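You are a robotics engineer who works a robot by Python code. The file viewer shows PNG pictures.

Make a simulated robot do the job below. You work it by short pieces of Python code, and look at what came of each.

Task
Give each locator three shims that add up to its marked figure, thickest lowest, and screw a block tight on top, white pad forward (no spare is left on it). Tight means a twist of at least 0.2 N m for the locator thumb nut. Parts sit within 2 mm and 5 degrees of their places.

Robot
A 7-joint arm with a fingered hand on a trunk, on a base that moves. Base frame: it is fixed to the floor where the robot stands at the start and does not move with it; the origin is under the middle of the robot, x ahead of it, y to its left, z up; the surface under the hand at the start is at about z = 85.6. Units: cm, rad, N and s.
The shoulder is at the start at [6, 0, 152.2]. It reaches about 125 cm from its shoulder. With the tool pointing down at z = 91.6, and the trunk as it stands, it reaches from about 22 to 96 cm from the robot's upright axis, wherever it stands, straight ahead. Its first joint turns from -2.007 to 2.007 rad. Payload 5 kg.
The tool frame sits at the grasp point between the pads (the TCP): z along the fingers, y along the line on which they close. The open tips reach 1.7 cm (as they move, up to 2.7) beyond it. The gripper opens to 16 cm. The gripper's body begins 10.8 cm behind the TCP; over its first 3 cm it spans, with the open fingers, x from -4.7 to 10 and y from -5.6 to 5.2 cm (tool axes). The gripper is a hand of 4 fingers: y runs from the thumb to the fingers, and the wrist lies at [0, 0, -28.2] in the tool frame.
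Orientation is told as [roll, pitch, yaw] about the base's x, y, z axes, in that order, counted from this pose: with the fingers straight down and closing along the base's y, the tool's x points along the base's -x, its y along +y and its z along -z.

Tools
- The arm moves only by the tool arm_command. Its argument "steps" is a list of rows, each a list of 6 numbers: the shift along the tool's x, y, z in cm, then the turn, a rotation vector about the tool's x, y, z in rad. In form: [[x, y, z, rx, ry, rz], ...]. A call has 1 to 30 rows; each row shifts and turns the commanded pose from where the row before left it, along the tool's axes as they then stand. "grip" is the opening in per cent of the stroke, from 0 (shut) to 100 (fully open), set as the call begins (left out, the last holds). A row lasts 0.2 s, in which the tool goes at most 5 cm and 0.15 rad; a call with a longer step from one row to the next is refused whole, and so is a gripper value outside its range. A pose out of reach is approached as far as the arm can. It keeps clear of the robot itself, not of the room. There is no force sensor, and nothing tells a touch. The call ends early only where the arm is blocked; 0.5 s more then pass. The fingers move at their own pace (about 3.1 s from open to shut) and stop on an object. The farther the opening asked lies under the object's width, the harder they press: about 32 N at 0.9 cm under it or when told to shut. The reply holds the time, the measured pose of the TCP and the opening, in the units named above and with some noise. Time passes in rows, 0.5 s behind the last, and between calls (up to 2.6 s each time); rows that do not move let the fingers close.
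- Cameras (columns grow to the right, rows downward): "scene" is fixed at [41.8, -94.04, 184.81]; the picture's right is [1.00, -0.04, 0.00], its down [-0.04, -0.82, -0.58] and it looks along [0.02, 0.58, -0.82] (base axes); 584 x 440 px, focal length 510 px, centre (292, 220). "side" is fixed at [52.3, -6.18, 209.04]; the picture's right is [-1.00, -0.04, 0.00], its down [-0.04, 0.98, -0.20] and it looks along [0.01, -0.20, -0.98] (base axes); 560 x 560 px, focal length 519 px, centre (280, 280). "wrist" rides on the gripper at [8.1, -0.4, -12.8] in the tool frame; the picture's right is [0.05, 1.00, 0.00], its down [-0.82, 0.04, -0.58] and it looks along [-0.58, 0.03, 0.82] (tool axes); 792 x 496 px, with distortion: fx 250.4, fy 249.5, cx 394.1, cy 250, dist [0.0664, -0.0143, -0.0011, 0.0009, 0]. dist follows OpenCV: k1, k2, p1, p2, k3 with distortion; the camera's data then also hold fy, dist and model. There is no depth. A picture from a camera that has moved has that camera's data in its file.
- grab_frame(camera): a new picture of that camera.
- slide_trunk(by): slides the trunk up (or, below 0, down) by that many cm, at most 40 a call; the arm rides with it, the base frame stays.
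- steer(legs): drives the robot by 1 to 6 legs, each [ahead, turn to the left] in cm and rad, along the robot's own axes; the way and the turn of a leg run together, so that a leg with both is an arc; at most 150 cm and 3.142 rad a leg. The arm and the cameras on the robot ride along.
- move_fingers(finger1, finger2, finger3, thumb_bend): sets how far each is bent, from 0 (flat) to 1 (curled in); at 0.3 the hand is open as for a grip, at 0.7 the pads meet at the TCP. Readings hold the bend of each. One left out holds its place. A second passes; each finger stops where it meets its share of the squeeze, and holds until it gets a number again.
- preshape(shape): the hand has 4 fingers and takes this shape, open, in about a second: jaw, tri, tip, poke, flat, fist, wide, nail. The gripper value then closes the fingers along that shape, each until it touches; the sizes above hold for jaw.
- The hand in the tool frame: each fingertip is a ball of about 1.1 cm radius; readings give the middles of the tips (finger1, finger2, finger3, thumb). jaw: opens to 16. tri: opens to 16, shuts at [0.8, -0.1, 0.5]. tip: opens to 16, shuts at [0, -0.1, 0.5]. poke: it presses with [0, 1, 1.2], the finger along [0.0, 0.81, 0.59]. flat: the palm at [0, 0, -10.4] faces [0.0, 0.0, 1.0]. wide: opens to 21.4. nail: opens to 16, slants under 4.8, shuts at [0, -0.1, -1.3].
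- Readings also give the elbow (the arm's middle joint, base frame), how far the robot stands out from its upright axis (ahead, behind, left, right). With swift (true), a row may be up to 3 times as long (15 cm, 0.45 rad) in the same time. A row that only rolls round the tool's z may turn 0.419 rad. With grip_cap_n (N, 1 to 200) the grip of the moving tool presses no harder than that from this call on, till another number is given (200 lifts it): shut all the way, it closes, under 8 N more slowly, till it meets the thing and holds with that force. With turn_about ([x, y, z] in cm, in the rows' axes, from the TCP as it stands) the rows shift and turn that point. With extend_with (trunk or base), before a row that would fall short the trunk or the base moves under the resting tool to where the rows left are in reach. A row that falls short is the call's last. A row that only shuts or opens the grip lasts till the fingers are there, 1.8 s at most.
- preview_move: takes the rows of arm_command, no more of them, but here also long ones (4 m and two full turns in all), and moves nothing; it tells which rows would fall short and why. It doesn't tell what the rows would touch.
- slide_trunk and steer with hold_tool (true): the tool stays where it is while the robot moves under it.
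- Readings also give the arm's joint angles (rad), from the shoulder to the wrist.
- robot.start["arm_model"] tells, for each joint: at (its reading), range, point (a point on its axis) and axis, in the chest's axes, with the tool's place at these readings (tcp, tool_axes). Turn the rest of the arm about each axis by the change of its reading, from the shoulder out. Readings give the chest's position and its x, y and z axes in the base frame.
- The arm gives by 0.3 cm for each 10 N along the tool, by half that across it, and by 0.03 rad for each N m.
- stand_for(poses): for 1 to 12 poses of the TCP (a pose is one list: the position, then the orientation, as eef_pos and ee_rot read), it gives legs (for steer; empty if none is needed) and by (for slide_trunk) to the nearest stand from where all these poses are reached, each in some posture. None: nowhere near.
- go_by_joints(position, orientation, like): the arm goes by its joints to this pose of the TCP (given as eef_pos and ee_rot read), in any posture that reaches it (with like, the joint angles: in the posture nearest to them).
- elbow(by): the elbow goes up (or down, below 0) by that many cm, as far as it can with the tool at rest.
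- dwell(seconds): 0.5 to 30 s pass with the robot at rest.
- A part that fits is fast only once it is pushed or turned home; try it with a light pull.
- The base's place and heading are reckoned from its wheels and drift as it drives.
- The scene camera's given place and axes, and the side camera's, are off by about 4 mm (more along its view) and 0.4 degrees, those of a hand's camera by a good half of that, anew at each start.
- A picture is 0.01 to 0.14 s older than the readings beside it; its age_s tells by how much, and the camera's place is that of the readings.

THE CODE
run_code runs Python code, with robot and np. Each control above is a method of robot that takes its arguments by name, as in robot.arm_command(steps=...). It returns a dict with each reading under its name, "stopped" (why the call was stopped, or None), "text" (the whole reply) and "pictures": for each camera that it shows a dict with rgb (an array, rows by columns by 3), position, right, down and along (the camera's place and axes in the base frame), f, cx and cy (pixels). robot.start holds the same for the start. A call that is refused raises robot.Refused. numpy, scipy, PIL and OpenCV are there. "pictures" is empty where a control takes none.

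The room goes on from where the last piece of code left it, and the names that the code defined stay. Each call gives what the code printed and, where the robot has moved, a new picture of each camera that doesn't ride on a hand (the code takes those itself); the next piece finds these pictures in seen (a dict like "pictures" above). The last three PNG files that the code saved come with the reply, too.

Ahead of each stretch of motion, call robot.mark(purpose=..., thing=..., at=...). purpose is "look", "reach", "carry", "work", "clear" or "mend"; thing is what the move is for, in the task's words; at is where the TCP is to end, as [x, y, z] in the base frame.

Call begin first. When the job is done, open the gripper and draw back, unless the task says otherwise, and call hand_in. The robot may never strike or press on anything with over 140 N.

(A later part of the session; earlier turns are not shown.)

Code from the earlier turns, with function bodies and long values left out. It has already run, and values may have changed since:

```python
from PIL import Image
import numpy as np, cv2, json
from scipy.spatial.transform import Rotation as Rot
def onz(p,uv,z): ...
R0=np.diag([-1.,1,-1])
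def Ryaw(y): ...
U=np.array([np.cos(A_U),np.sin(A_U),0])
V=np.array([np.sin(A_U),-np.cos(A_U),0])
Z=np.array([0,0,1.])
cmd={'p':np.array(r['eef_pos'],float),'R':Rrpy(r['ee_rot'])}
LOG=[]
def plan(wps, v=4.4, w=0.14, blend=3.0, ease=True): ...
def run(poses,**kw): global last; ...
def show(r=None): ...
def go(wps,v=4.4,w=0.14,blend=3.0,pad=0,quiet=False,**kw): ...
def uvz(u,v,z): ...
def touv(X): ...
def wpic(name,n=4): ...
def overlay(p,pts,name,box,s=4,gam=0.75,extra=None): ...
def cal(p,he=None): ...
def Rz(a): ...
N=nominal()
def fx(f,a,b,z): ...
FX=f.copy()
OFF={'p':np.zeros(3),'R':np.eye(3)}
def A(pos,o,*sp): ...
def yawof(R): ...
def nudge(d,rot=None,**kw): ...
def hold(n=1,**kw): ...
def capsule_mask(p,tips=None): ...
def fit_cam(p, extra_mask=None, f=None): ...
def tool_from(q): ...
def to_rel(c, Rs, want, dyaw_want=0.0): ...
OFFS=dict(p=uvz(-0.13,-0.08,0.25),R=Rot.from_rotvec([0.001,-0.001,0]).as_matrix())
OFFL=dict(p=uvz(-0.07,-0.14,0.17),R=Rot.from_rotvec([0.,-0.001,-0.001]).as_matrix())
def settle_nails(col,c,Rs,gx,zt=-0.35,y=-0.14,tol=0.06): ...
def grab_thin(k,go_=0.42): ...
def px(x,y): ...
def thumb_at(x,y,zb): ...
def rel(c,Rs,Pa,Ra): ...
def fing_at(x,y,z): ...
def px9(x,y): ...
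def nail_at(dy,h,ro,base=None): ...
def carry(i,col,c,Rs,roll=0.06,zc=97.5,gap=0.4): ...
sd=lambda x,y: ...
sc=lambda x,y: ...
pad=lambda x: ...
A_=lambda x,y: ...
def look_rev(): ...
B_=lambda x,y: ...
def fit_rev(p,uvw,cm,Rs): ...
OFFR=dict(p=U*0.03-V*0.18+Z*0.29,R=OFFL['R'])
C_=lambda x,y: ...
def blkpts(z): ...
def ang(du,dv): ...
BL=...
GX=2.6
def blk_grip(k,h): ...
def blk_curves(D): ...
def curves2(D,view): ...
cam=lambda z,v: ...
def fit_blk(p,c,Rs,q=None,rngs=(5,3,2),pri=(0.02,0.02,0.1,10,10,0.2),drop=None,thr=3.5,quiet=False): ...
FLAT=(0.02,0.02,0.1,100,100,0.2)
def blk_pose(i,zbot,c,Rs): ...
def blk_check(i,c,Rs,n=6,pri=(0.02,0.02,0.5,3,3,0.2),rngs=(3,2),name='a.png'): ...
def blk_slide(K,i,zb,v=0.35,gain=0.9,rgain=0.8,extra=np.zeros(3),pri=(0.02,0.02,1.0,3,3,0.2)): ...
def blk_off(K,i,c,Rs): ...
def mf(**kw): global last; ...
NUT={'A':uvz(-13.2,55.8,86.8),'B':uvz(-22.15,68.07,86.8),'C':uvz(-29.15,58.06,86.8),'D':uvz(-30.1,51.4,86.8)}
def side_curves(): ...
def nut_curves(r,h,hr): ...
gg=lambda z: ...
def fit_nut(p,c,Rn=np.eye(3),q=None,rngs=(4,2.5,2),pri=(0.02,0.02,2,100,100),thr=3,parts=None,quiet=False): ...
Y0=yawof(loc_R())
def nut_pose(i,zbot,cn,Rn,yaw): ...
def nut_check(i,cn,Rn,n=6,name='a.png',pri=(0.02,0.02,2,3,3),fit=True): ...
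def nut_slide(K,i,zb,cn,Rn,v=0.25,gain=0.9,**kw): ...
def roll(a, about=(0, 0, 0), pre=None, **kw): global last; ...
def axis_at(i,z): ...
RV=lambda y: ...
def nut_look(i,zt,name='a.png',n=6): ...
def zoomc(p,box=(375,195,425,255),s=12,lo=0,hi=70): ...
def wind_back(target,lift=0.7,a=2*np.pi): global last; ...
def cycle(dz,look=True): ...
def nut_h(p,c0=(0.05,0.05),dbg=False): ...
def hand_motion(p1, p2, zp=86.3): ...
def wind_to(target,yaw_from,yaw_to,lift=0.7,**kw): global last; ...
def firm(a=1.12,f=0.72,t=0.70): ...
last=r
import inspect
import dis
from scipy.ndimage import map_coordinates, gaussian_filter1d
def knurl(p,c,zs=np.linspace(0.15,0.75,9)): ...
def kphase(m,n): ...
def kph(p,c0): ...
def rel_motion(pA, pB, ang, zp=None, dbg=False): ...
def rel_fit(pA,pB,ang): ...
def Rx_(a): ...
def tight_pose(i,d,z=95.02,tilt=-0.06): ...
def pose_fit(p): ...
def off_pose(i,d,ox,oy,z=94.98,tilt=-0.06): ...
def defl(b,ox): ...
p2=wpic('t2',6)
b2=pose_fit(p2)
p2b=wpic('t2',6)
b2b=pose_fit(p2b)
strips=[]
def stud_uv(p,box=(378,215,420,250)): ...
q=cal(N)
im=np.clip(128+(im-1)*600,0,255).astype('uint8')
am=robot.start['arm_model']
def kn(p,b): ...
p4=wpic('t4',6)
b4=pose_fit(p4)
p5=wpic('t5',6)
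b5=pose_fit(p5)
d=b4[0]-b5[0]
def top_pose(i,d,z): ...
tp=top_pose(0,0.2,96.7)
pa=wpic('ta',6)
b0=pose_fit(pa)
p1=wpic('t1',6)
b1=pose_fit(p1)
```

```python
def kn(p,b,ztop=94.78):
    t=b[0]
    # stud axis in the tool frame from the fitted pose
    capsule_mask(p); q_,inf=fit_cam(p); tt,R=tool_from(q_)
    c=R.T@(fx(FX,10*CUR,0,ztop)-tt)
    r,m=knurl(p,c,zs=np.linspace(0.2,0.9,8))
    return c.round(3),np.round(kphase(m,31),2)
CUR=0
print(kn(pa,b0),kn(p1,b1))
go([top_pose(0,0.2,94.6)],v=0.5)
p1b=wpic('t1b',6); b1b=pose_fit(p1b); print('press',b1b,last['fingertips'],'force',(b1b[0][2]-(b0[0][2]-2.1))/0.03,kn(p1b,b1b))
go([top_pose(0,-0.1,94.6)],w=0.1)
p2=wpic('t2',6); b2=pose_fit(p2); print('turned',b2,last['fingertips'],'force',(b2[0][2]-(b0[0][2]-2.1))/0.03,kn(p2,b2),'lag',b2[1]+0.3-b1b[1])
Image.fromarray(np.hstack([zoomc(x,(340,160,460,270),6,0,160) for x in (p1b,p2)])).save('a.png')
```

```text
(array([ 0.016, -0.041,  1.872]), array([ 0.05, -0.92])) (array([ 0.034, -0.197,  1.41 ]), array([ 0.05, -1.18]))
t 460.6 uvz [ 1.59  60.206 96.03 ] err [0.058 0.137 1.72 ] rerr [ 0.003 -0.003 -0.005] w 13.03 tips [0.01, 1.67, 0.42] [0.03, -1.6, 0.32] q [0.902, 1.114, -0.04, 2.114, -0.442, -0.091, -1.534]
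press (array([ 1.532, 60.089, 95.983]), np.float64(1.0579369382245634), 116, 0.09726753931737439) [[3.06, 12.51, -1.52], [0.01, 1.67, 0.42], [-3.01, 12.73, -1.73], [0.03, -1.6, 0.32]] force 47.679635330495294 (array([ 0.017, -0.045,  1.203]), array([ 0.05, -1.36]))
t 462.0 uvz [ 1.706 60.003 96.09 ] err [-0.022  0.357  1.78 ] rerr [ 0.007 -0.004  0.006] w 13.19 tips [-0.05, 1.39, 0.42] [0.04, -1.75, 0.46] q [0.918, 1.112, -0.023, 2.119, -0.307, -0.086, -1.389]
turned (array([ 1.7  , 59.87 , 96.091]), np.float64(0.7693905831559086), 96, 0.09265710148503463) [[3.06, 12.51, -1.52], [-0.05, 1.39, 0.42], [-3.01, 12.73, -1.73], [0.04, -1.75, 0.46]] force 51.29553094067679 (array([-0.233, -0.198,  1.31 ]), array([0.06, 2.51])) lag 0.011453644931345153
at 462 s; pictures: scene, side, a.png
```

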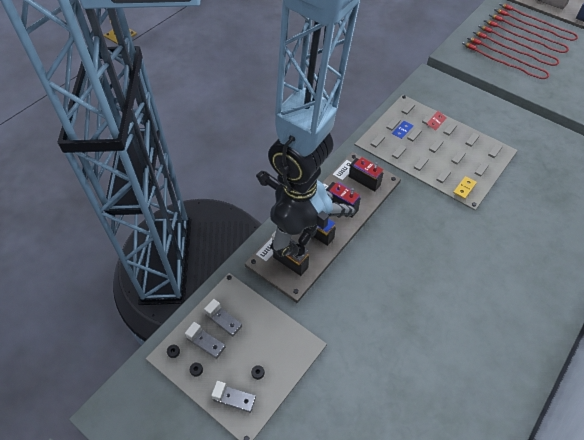

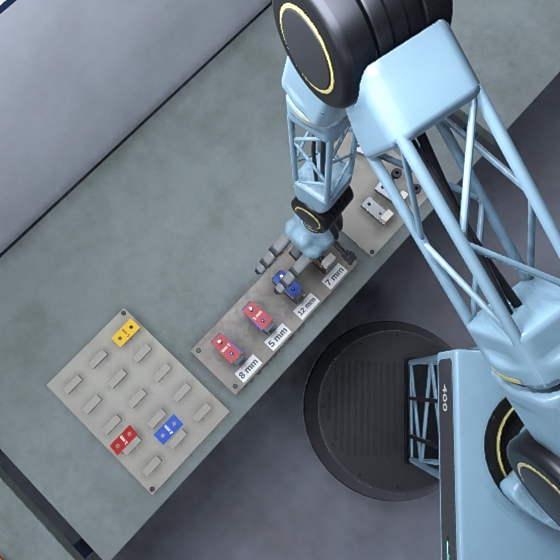

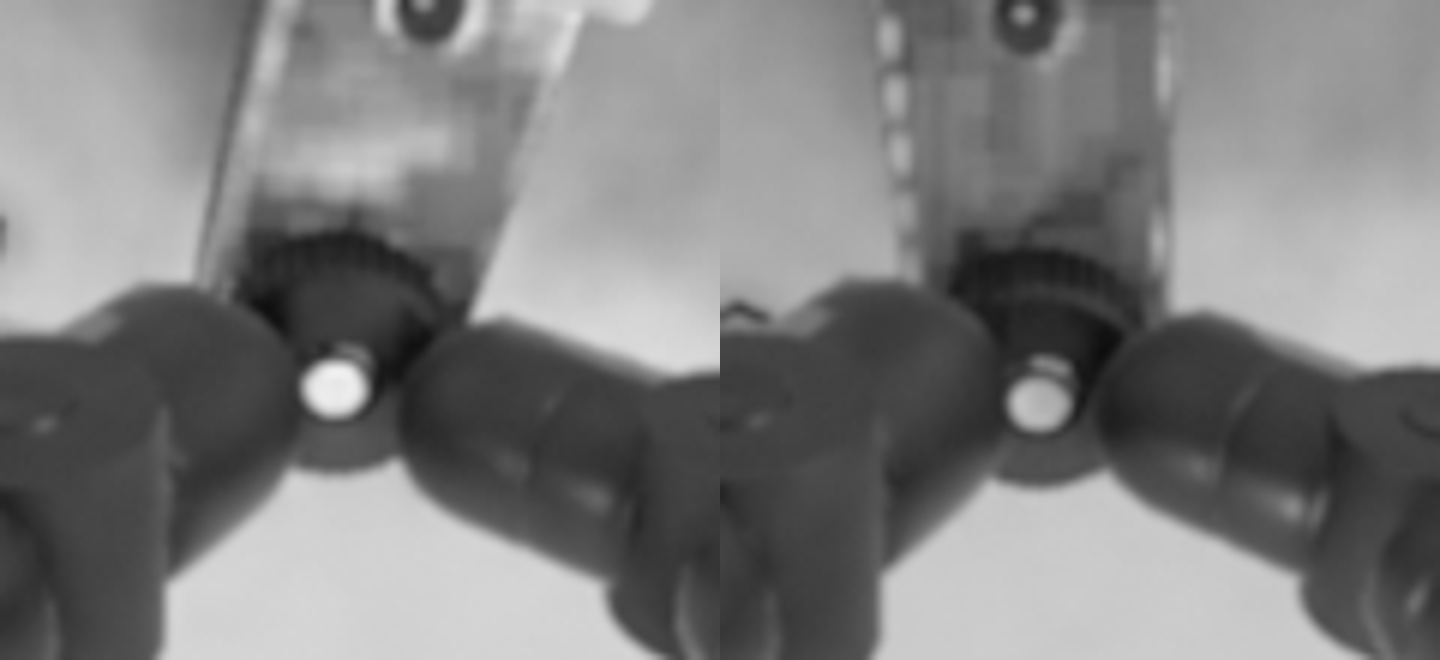

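```python
robot.mark(purpose="clear", thing="thumb nut of the 7 mm locator", at=[float(x) for x in top_pose(0,-0.1,97.0)[0]])
go([top_pose(0,-0.1,97.0)],v=1.2)
p3=wpic('t3',6); b3=pose_fit(p3); print('free',b3,kn(p3,b3),'spring-back',b2[1]-b3[1], 'lateral',b2[0]-b3[0])
def kn2(p,b):
    uv=stud_uv(p,box=(378,200,420,245)); X=np.array(onz(cal(N),uv,b[0][2]-94.97)).ravel()
    r,m=knurl(p,np.array([X[0],X[1],X[2]+0.19]),zs=np.linspace(0.2,0.9,8))
    return X.round(3),np.round(kphase(m,31),2)
for nm,p,b in (('pa',pa,b0),('p1',p1,b1),('p1b',p1b,b1b),('p2',p2,b2),('p3',p3,b3)): print(nm,kn2(p,b),round(b[1],4))
Image.fromarray(np.clip(p3['rgb'],0,255).astype('uint8')).save('b.png')
```

```text
t 463.2 uvz [ 1.474 60.147 97.01 ] err [-0.062  0.087  0.3  ] rerr [ 0.006 -0.    -0.003] w 13.08 tips [0.0, 1.59, 0.55] [0.02, -1.53, 0.43] q [0.918, 1.089, -0.024, 2.131, -0.309, -0.079, -1.382]
free (array([ 1.452, 60.095, 96.972]), np.float64(0.7622770880762917), 91, 0.09672055268622261) (array([0.01 , 0.03 , 2.192]), array([0.06, 3.02])) spring-back 0.007113495079616894 lateral [ 0.248 -0.225 -0.88 ]
pa (array([ 0.055, -0.084,  1.682]), array([ 0.06, -1.91])) 1.0563
p1 (array([ 0.092, -0.225,  1.221]), array([ 0.06, -1.72])) 1.0585
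p1b (array([ 0.085, -0.07 ,  1.013]), array([ 0.06, -1.79])) 1.0579
p2 (array([-0.189, -0.244,  1.121]), array([0.06, 1.33])) 0.7694
p3 (array([0.041, 0.   , 2.002]), array([0.06, 2.3 ])) 0.7623
at 463 s; pictures: scene, side, b.png
```

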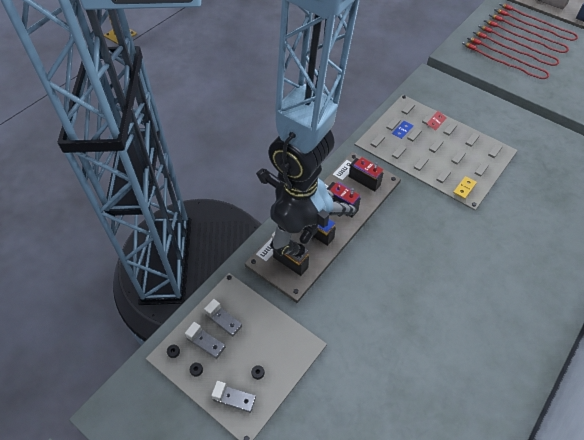

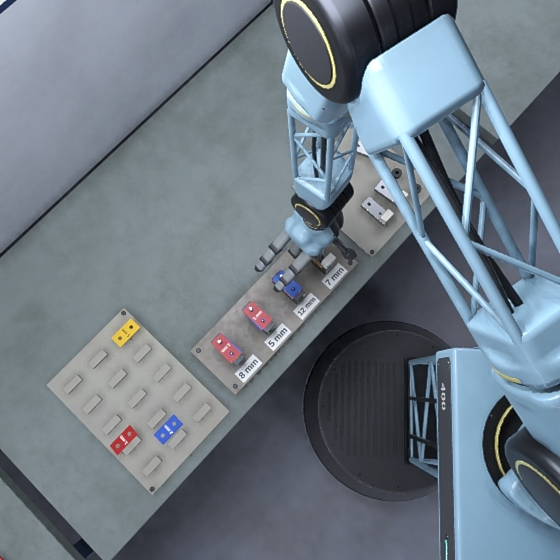

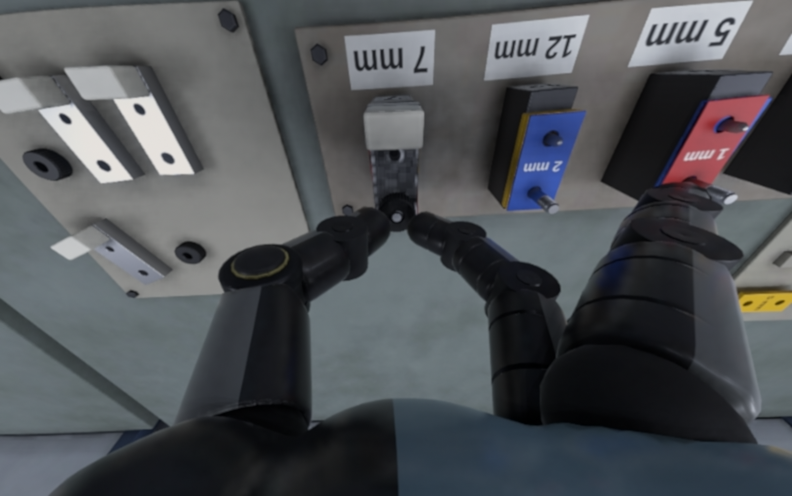

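```python
def top_pose(i,d,z,ox=0.,oy=0.):
    R=OFF['R'].T@Ryaw(Y0+d)
    return axis_at(i,z)+R@np.array([ox,oy,0]),R
def top_stroke(i,d0,d1,zc=94.6,ox=-0.45,n=6):
    ps=[top_pose(i,d0+(d1-d0)*s,zc,ox*s) for s in np.linspace(0,1,n+1)[1:]]
    run(ps); show(last)
robot.mark(purpose="work", thing="thumb nut of the 7 mm locator (tighten)", at=[float(x) for x in top_pose(0,-0.25,96.0)[0]])
go([top_pose(0,0.25,96.6),top_pose(0,0.25,94.6)],v=0.7,blend=0.2)
p1=wpic('t1',6); b1=pose_fit(p1); print('press',b1,last['fingertips'][1::2],kn2(p1,b1))
top_stroke(0,0.25,-0.25)
p2=wpic('t2',6); b2=pose_fit(p2); print('turned',b2,last['fingertips'][1::2],kn2(p2,b2),'lag vs start',b2[1]+0.5-b1[1],'vs mean free',b2[1]+0.25-0.860)
Image.fromarray(np.hstack([zoomc(x,(340,160,460,270),6,0,160) for x in (p1,p2)])).save('a.png')
```

```text
t 465.1 uvz [ 1.699 60.18  96.2  ] err [0.108 0.237 1.89 ] rerr [ 0.005 -0.001 -0.005] w 13.1 tips [0.04, 1.47, 0.54] [-0.03, -1.71, 0.54] q [0.899, 1.11, -0.042, 2.114, -0.49, -0.087, -1.536]
press (array([ 1.667, 60.105, 96.167]), np.float64(1.1100146733452154), 118, 0.09698458946158385) [[0.04, 1.47, 0.54], [-0.03, -1.71, 0.54]] (array([ 0.125, -0.199,  1.197]), array([0.08, 2.96]))
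t 466.6 uvz [ 1.5   60.532 96.06 ] err [-0.011  0.225  1.75 ] rerr [ 0.003 -0.003  0.01 ] w 13.17 tips [-0.03, 1.37, 0.73] [-0.03, -1.71, 0.54] q [0.922, 1.11, -0.019, 2.108, -0.262, -0.075, -1.29]
turned (array([ 1.529, 60.416, 96.126]), np.float64(0.6248273625153321), 56, 0.08066707753616993) [[-0.03, 1.37, 0.73], [-0.03, -1.71, 0.54]] (array([-1.088,  0.285,  1.156]), array([0.04, 2.39])) lag vs start 0.0148126891701168 vs mean free 0.014827362515332121
at 467 s; pictures: scene, side, a.png
```

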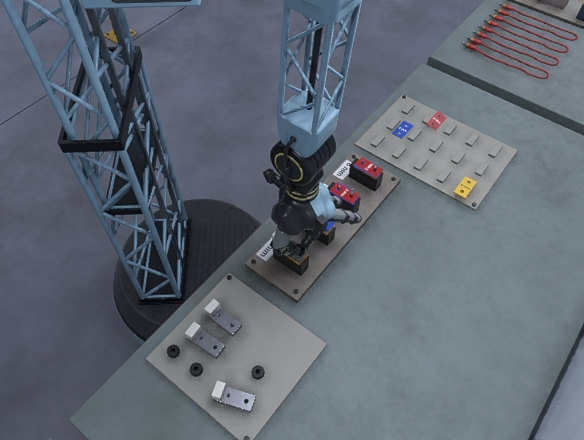

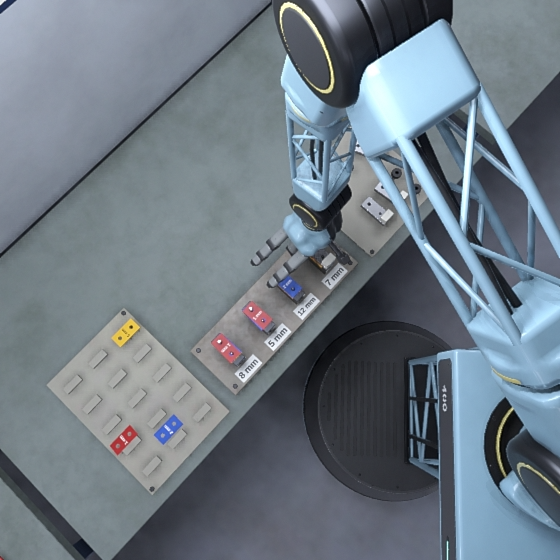

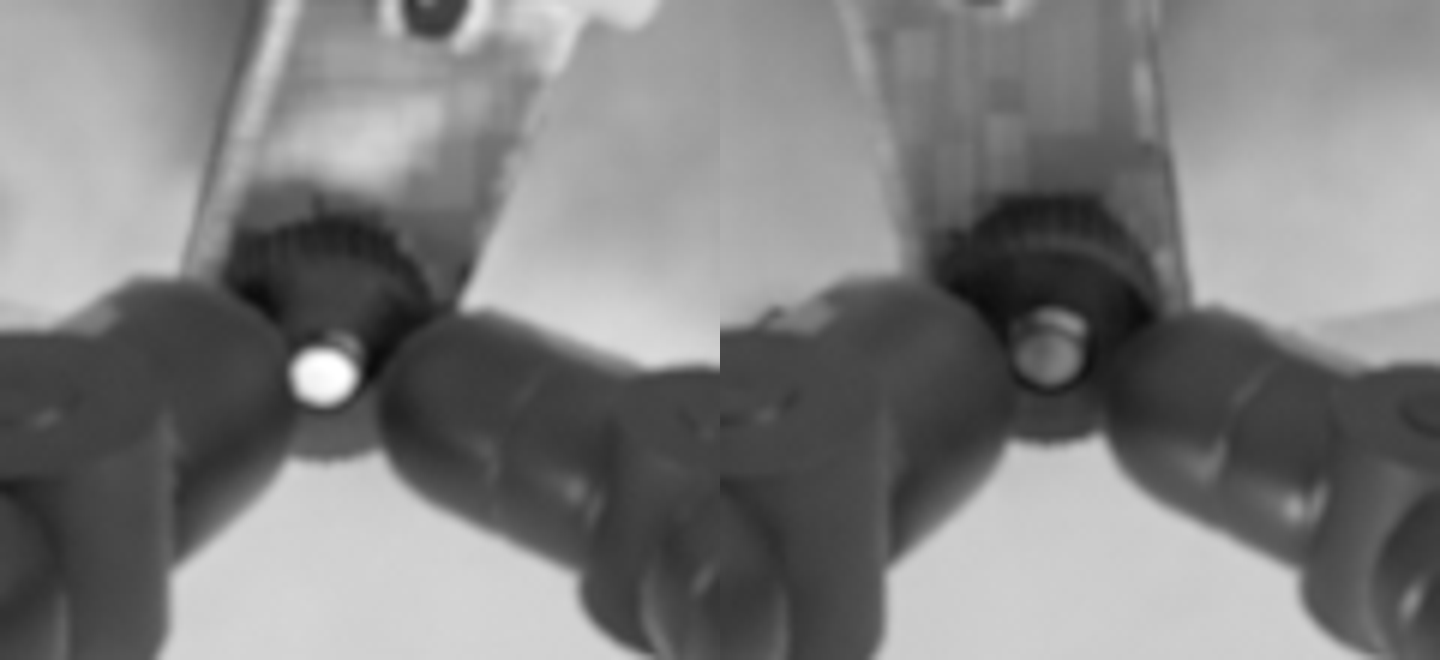

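```python
print(BL,GX,NUT,FLAT,OFFS,OFFR)
for k in (1,2,4):
    g=blk_grip(k,3.6); print(k,touv(g[0]),g[1] if np.isscalar(g[1]) else np.round(g[1],2).tolist(), len(g))
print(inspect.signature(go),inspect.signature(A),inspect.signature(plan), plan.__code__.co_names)
dis.dis(A); dis.dis(to_rel); dis.dis(blk_pose)
```

```text
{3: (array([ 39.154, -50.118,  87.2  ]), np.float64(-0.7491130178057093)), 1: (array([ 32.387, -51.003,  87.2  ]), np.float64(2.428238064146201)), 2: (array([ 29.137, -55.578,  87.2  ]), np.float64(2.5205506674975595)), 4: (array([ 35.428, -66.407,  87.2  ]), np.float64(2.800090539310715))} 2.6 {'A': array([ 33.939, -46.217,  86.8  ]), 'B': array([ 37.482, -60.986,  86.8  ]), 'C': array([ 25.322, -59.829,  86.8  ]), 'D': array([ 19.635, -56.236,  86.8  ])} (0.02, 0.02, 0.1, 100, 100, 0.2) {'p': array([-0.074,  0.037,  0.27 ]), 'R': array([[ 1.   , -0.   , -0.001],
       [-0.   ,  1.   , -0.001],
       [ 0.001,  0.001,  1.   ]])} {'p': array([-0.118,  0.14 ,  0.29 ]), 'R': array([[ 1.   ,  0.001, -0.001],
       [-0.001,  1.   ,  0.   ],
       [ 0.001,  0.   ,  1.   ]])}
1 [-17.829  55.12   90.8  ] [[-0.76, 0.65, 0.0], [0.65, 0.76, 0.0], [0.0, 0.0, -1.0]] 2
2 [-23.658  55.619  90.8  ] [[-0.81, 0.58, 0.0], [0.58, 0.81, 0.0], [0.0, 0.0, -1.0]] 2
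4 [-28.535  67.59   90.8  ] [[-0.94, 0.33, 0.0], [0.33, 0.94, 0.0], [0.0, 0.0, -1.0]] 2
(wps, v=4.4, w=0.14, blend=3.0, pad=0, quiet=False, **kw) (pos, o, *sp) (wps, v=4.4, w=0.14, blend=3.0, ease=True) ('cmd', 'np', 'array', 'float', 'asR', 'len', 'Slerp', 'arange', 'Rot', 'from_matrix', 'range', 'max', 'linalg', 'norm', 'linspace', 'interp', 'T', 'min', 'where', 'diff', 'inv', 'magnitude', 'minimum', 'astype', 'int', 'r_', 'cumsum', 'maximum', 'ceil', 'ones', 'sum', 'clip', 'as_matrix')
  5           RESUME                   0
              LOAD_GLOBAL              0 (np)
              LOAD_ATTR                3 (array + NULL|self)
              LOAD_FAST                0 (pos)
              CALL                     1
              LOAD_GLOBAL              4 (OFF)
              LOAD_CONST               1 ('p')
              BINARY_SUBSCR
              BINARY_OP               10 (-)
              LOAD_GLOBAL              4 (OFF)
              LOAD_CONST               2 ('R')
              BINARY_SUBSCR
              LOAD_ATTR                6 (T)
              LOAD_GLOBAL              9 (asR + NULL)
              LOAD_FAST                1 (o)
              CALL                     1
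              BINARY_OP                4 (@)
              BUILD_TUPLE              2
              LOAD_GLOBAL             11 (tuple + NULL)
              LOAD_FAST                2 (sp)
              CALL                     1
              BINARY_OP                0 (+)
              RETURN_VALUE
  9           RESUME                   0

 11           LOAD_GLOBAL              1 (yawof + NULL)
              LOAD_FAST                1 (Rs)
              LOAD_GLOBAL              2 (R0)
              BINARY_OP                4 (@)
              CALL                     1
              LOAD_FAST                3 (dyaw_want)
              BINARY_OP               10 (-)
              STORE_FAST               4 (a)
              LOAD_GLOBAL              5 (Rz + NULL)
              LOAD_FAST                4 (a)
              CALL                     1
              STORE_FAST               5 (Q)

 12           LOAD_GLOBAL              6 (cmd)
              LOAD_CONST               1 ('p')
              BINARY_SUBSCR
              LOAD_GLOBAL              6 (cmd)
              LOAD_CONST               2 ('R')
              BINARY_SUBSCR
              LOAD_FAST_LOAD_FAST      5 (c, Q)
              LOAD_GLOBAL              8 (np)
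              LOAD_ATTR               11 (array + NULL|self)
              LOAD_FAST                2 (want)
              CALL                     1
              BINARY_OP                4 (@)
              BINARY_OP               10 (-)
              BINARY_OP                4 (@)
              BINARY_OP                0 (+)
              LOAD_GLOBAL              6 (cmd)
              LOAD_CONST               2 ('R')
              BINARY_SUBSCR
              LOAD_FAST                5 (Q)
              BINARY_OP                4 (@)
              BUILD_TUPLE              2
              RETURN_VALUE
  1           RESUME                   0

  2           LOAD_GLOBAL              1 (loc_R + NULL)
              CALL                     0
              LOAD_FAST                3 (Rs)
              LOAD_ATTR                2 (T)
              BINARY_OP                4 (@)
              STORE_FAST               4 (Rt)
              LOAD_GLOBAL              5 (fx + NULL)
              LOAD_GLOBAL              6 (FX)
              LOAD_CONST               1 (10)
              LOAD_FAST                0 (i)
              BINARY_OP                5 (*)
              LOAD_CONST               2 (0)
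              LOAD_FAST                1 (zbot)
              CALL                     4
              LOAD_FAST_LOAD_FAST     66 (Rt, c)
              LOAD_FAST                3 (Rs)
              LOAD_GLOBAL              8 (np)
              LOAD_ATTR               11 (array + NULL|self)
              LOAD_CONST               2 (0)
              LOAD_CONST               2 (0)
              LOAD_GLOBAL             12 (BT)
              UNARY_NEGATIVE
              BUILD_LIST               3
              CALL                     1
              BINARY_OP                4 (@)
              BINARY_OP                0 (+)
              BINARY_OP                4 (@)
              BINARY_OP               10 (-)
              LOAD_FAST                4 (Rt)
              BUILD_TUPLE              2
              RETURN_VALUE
at 467 s; pictures: none, as the robot has not moved
```

```python
robot.mark(purpose="clear", thing="thumb nut of the 7 mm locator", at=[float(x) for x in top_pose(0,-0.25,98.0)[0]])
go([top_pose(0,-0.25,98.0,ox=-0.2)],v=1.8)
p3=wpic('t3',6); b3=pose_fit(p3); print('free',b3,'spring-back',b2[1]-b3[1])
Image.fromarray(np.clip(p3['rgb'],0,255).astype('uint8')).crop((300,80,500,280)).resize((800,800),Image.BICUBIC).save('b.png')
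GX=2.8
g=blk_grip(2,3.6)
robot.mark(purpose="reach", thing="block for the 12 mm locator", at=[float(x) for x in blk_grip(2,0.3)[0]])
go([A(uvz(-15.5,57.0,97.4),Ryaw(Y0)),A(*g)],grip=23)
p=wpic('cur',6); capsule_mask(p)
c,Rs,inf=fit_blk(p,np.array([-2.7,0,3.7]),R0,pri=FLAT)
overlay(p,inf['uv'],'a.png',(280,100,520,300),5)
```

```text
t 467.5 uvz [ 1.337 60.264 98.06 ] err [-0.177  0.07   0.35 ] rerr [ 0.005 -0.003  0.   ] w 13.09 tips [-0.04, 1.53, 0.56] [-0.05, -1.56, 0.2] q [0.929, 1.066, -0.016, 2.14, -0.265, -0.063, -1.283]
free (array([ 1.328, 60.24 , 98.074]), np.float64(0.6145094901239393), 59, 0.0881340241217893) spring-back 0.010317872391392813
t 469.7 uvz [-23.619  55.149  90.94 ] err [-0.258  0.346  0.41 ] rerr [ 0.005  0.004 -0.009] w 3.63 tips [-0.01, 2.93, 0.52] [-0.03, -3.06, 0.38] q [1.461, 1.227, 0.033, 1.88, -0.724, 0.052, -1.667]
block [-3.142  0.066  3.974] [ 0.002 -0.001 -0.011] 72 0.18
at 470 s; pictures: scene, side, b.png, a.png
```

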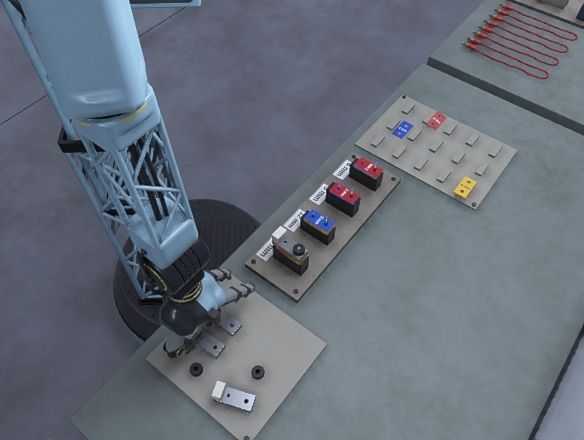

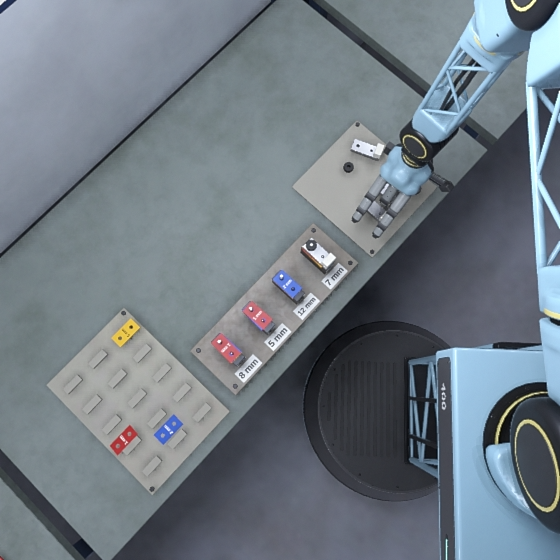

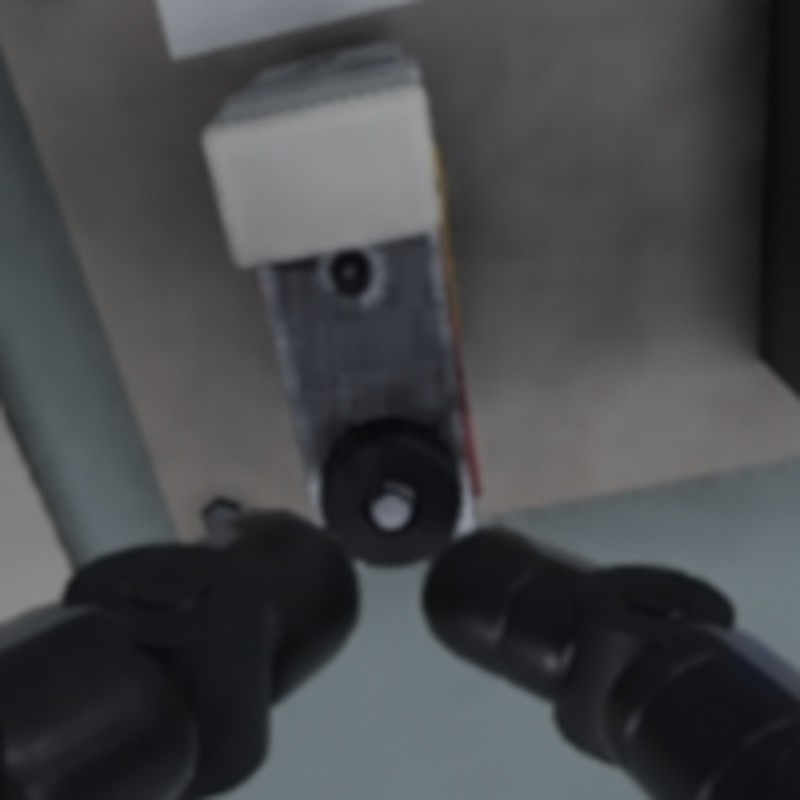

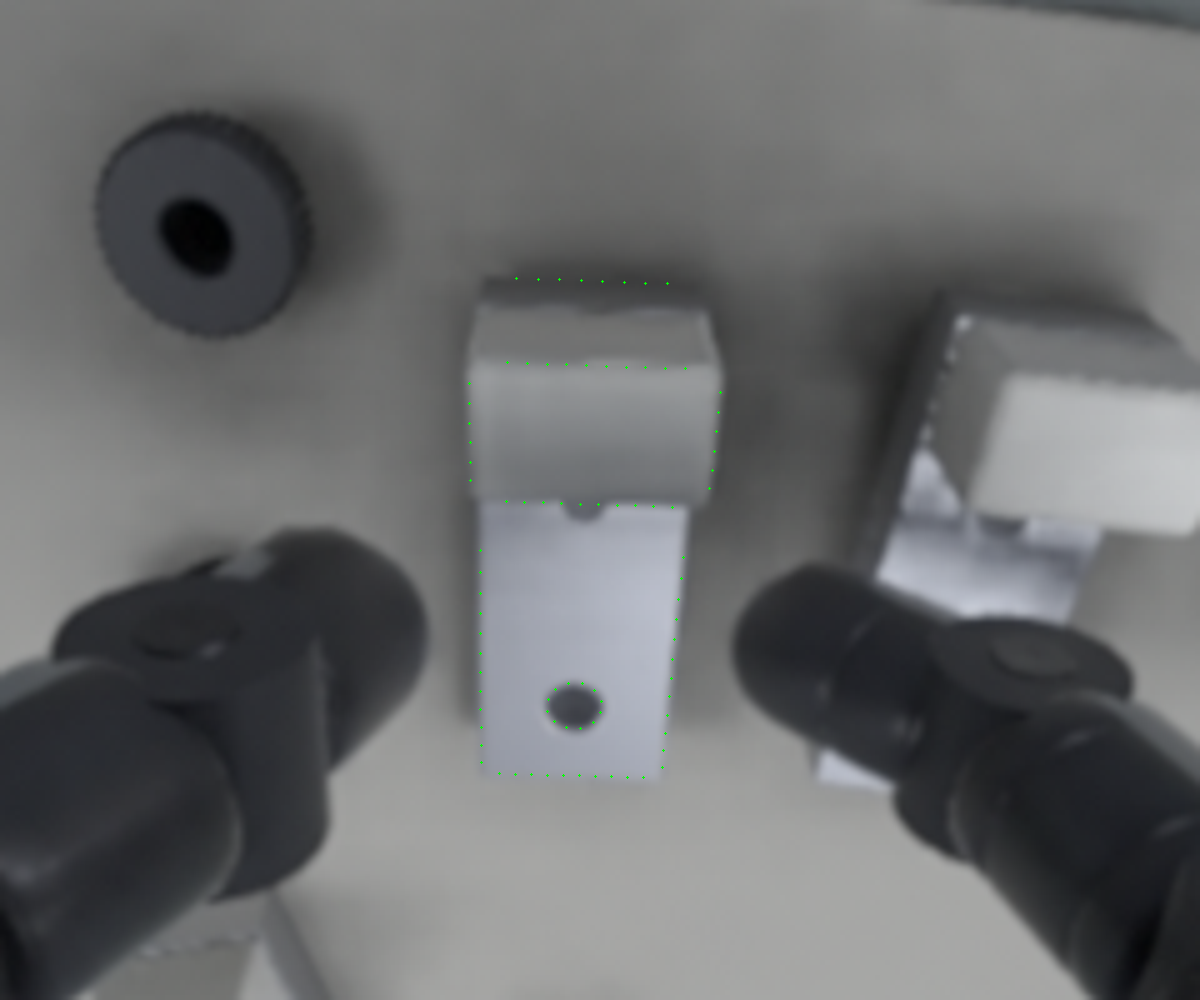

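```python
c1,Rs1,inf1=fit_blk(p,np.array([-3.2,5.66,3.97]),Rz(0.085)@R0,pri=FLAT)
print(c1,yawof(Rs1@R0))
e=c1+Rs1@np.array([[2.8,1.5,0],[2.8,-1.5,0]]).T[:,0]; e2=c1+Rs1@np.array([2.8,-1.5,0]); print(e,e2)
print(c+Rs@np.array([2.8,1.5,0]),c+Rs@np.array([2.8,-1.5,0]))
overlay(p,np.vstack([inf['uv'],inf1['uv']]),'a.png',(340,120,560,290),5)
B1CMD=(cmd['p']+cmd['R']@c1, cmd['R']@Rs1)
```

```text
block [-3.176  5.823  4.112] [0.003 0.    0.088] 32 0.21
[-3.176  5.823  4.112] 0.0876885992095877
[-6.097  7.072  4.116] [-5.834  4.084  4.108]
[-5.926  1.596  3.973] [-5.959 -1.404  3.967]
at 470 s; pictures: a.png
```

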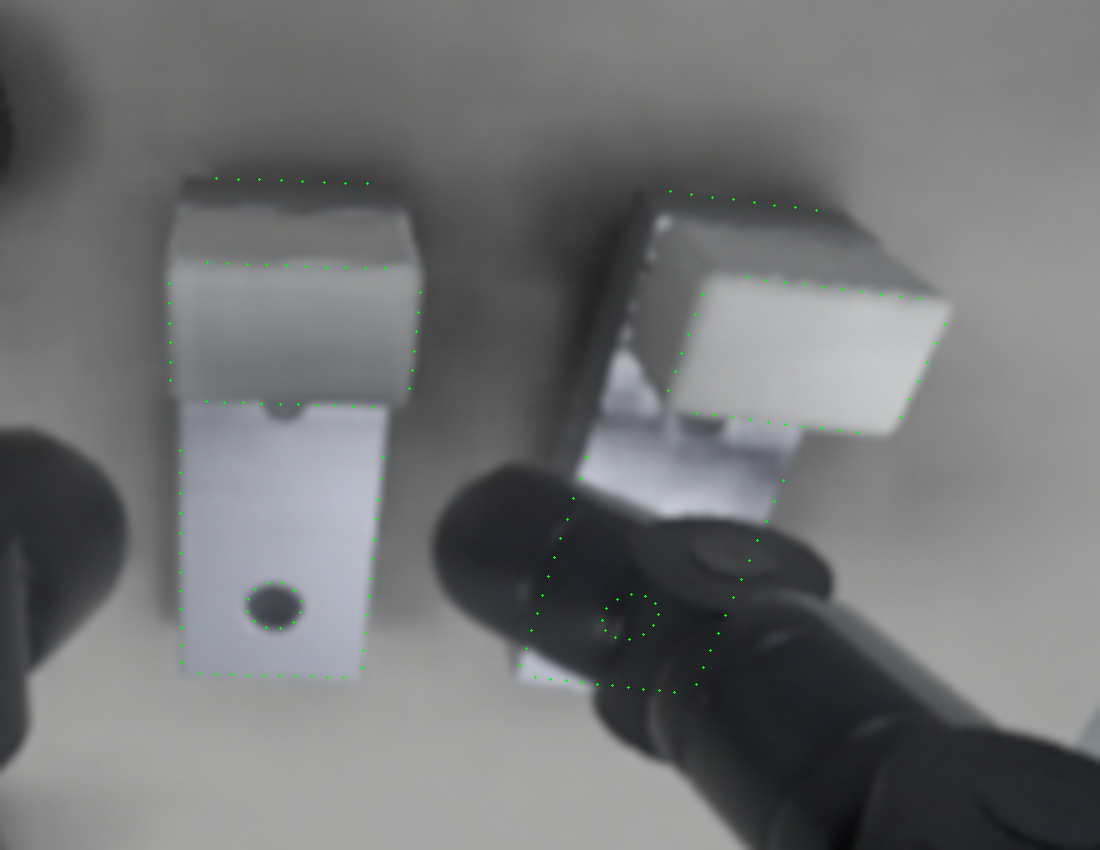

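```python
tg=to_rel(c,Rs,[-2.75,0.06,0.55])
robot.mark(purpose="reach", thing="block for the 12 mm locator", at=[float(x) for x in tg[0]])
up=(tg[0]+np.array([0,0,2.2]),tg[1])
go([up,tg],v=1.2,blend=0.8)
p=wpic('cur',4); capsule_mask(p)
c,Rs,inf=fit_blk(p,np.array([-2.75,0.06,0.55]),R0,pri=FLAT)
overlay(p,inf['uv'],'a.png',(280,100,520,300),5)
```

```text
t 471.1 uvz [-23.609  55.639  87.5  ] err [-0.181  0.284  0.394] rerr [ 0.005  0.005 -0.002] w 3.63 tips [0.01, 2.8, 0.64] [-0.03, -3.06, 0.38] q [1.449, 1.295, 0.026, 1.819, -0.735, 0.044, -1.665]
block [-2.5   -0.04   0.467] [ 0.001 -0.003  0.006] 69 0.21
at 471 s; pictures: scene, side, a.png
```

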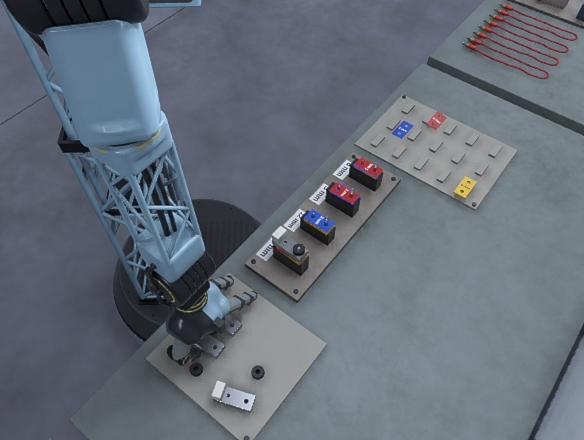

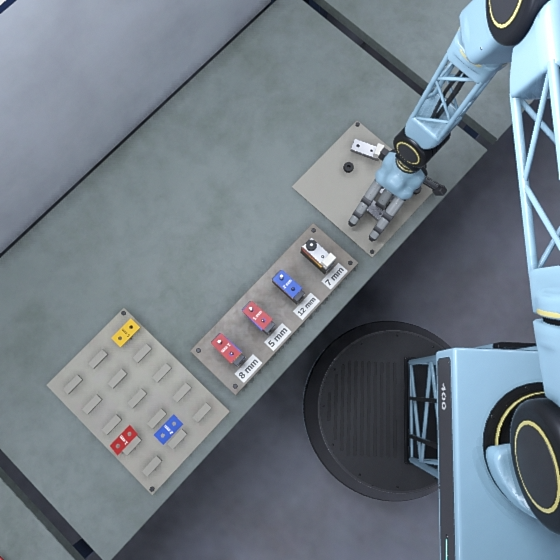

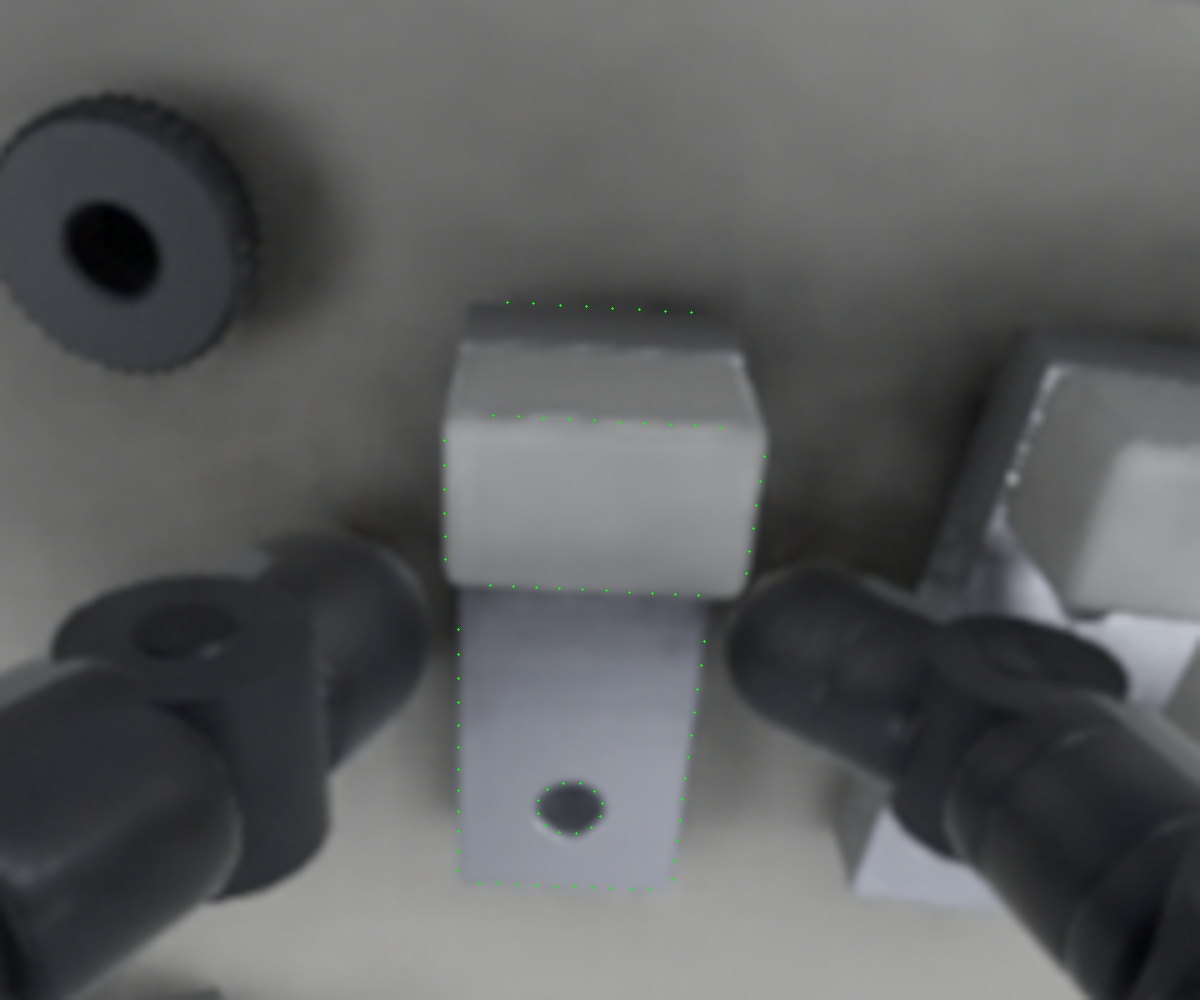

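```python
tg=to_rel(c,Rs,[-2.78,-0.02,0.5])
go([tg])
hold(2,grip=0,grip_cap_n=20)
robot.mark(purpose="carry", thing="block for the 12 mm locator", at=[float(x) for x in fx(FX,10,-2.75,94.1)])
nudge(np.array([0,0,2.2]),v=0.8)
mf(finger1=0,finger3=0)
p=wpic('cur',6); capsule_mask(p)
c,Rs,inf=fit_blk(p,np.array([-2.78,0,0.5]),R0)
overlay(p,inf['uv'],'a.png',(280,100,520,300),5)
print(last['fingertips'])
```

```text
t 471.8 uvz [-23.59   55.492  87.51 ] err [-0.05   0.236  0.371] rerr [ 0.007  0.002 -0.005] w 3.59 tips [0.01, 2.8, 0.64] [-0.03, -3.06, 0.38] q [1.45, 1.293, 0.026, 1.824, -0.731, 0.042, -1.662]
t 473.4 uvz [-23.638  55.467  87.39 ] err [-0.1    0.216  0.251] rerr [ 0.005  0.004 -0.005] w 2.63 tips [-0.01, 2.21, 0.61] [0.06, -2.46, 0.36] q [1.449, 1.295, 0.024, 1.822, -0.731, 0.04, -1.662]
t 474.6 uvz [-23.627  55.418  89.7  ] err [-0.13   0.256  0.361] rerr [ 0.005  0.002 -0.004] w 2.57 tips [-0.01, 2.21, 0.61] [0.06, -2.46, 0.36] q [1.457, 1.251, 0.033, 1.857, -0.735, 0.051, -1.662]
t 475.5 uvz [-23.619  55.411  89.69 ] err [-0.13   0.266  0.351] rerr [ 0.005  0.002 -0.004] w 13.62 tips [-0.01, 2.21, 0.61] [0.06, -2.46, 0.36] q [1.457, 1.251, 0.033, 1.857, -0.735, 0.051, -1.662]
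block [-2.756 -0.008  0.404] [ 0.05  -0.029 -0.009] 58 0.19
[[2.97, 12.28, -1.27], [-0.01, 2.21, 0.61], [-3.01, 12.33, -1.24], [0.06, -2.46, 0.36]]
at 476 s; pictures: scene, side, a.png
```

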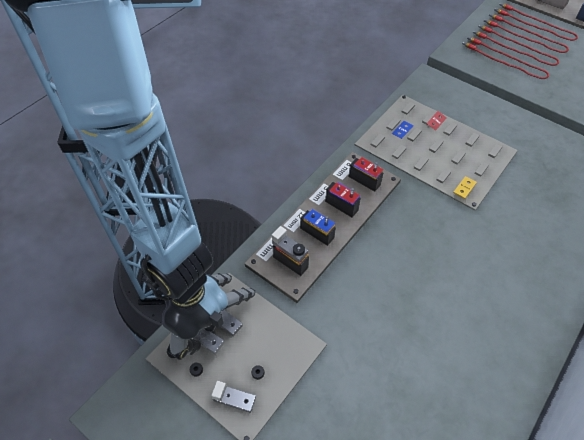

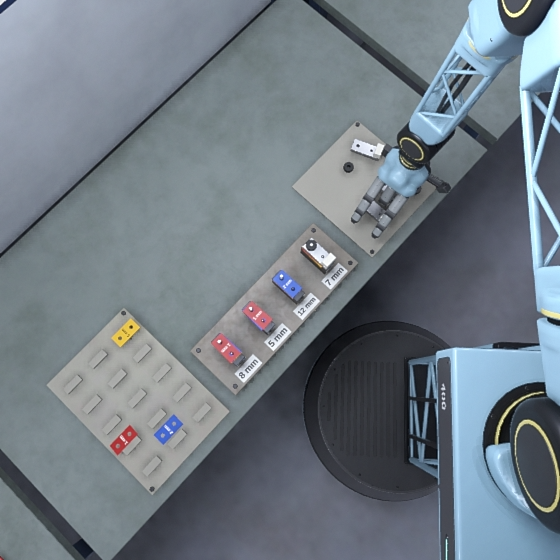

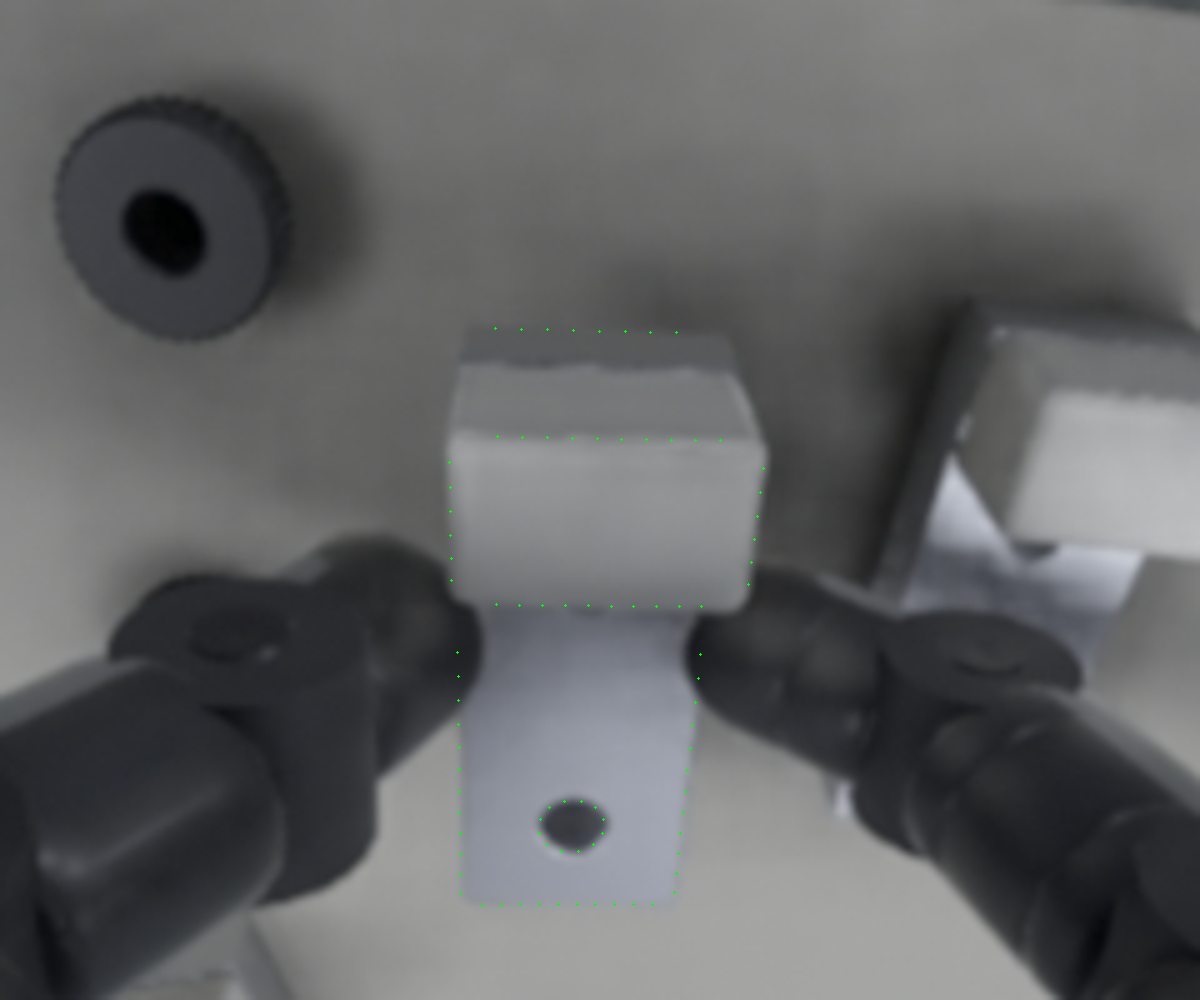

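```python
CUR=1
cF,RF=c.copy(),Rs.copy()
OFF.update(OFFL)
tg=blk_pose(1,95.42,cF,RF); print(touv(tg[0]))
w=touv(tg[0])
go([A(uvz(-21.5,55.8,94.5),cmd['R']),A(uvz(-13,56.2,98.4),tg[1]),A(uvz(w[0]-3,w[1],98.5),tg[1]),A(tg[0]+np.array([0,0,0.8]),tg[1]),A(*tg)],v=3.4,blend=2.0)
K=blk_check(1,cF,RF)
print(K['c'],Rot.from_matrix(K['Rs']@R0).as_rotvec())
K2=dict(K); blk_off(K2,1,cF,RF)
```

```text
[11.509 57.38  97.258]
t 478.5 uvz [11.663 57.307 97.49 ] err [0.039 0.22  0.412] rerr [0.005 0.006 0.   ] w 13.97 tips [-0.01, 2.21, 0.61] [0.06, -2.42, 0.25] q [0.761, 1.082, 0.007, 2.203, -0.372, -0.112, -1.239]
block [-3.012  0.043  0.703] [ 0.021 -0.051 -0.01 ] 62 0.19
cam 128 0.11 off [ 0.088 -0.187  0.391] | stud hole z 95.31 [-0.145 -0.116] pin hole z 95.25 [-0.142 -0.116] turn needed (u,v,z) [ 0.015 -0.026 -0.001]
[-3.012  0.043  0.703] [ 0.021 -0.051 -0.01 ]
  fixed pose: stud hole z 95.61 [-0.044  0.161] pin hole z 95.64 [-0.041  0.161] turn [-0.007  0.003 -0.001]
at 479 s; pictures: scene, side, a.png
```

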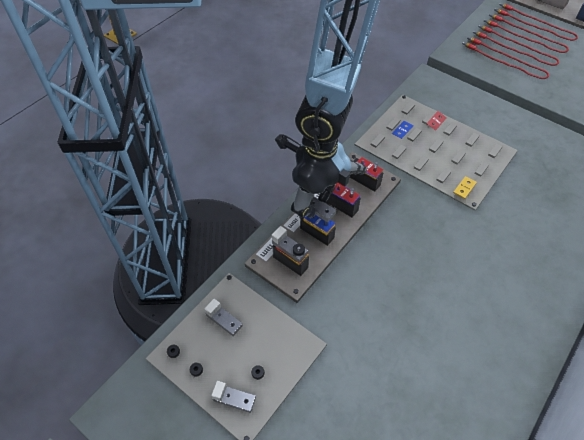

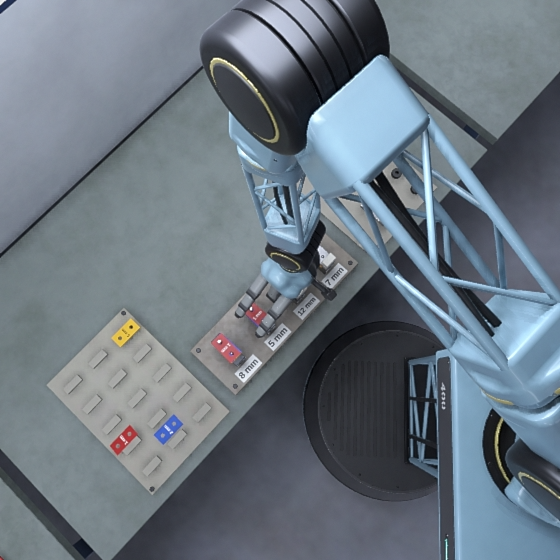

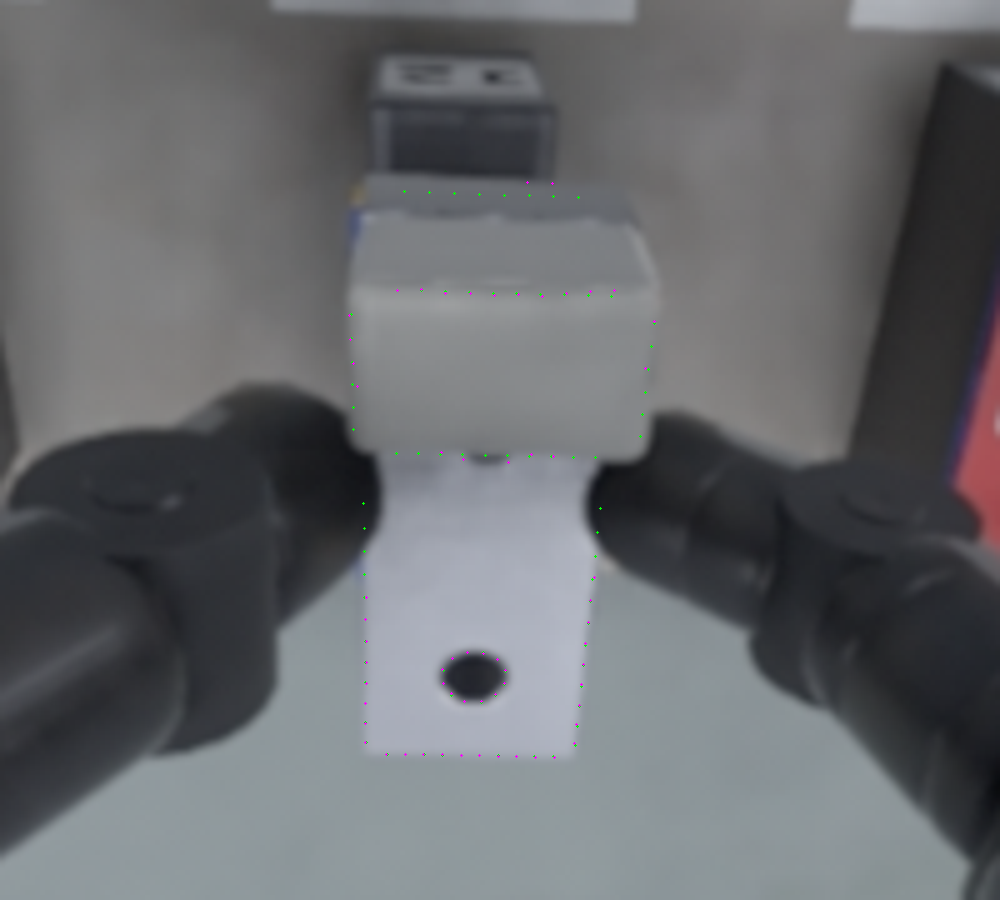

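```python
K=blk_slide(K2,1,94.15)
blk_off(K,1,cF,RF)
```

```text
t 479.9 uvz [11.434 57.239 96.4  ] err [-0.048  0.103  0.441] rerr [ 0.004 -0.001  0.002] w 13.97 tips [-0.01, 2.21, 0.61] [0.06, -2.42, 0.25] q [0.735, 1.105, -0.012, 2.187, -0.363, -0.113, -1.23]
block [-2.845  0.051  0.262] [ 0.071 -0.084 -0.024] 56 0.26
cam 128 0.11 off [ 0.094 -0.139  0.434] | stud hole z 94.66 [0.037 0.031] pin hole z 94.51 [0.098 0.028] turn needed (u,v,z) [ 0.042  0.041 -0.016]
  fixed pose: stud hole z 94.52 [0.063 0.203] pin hole z 94.57 [0.066 0.203] turn [-0.014  0.02  -0.001]
at 480 s; pictures: scene, side, a.png
```

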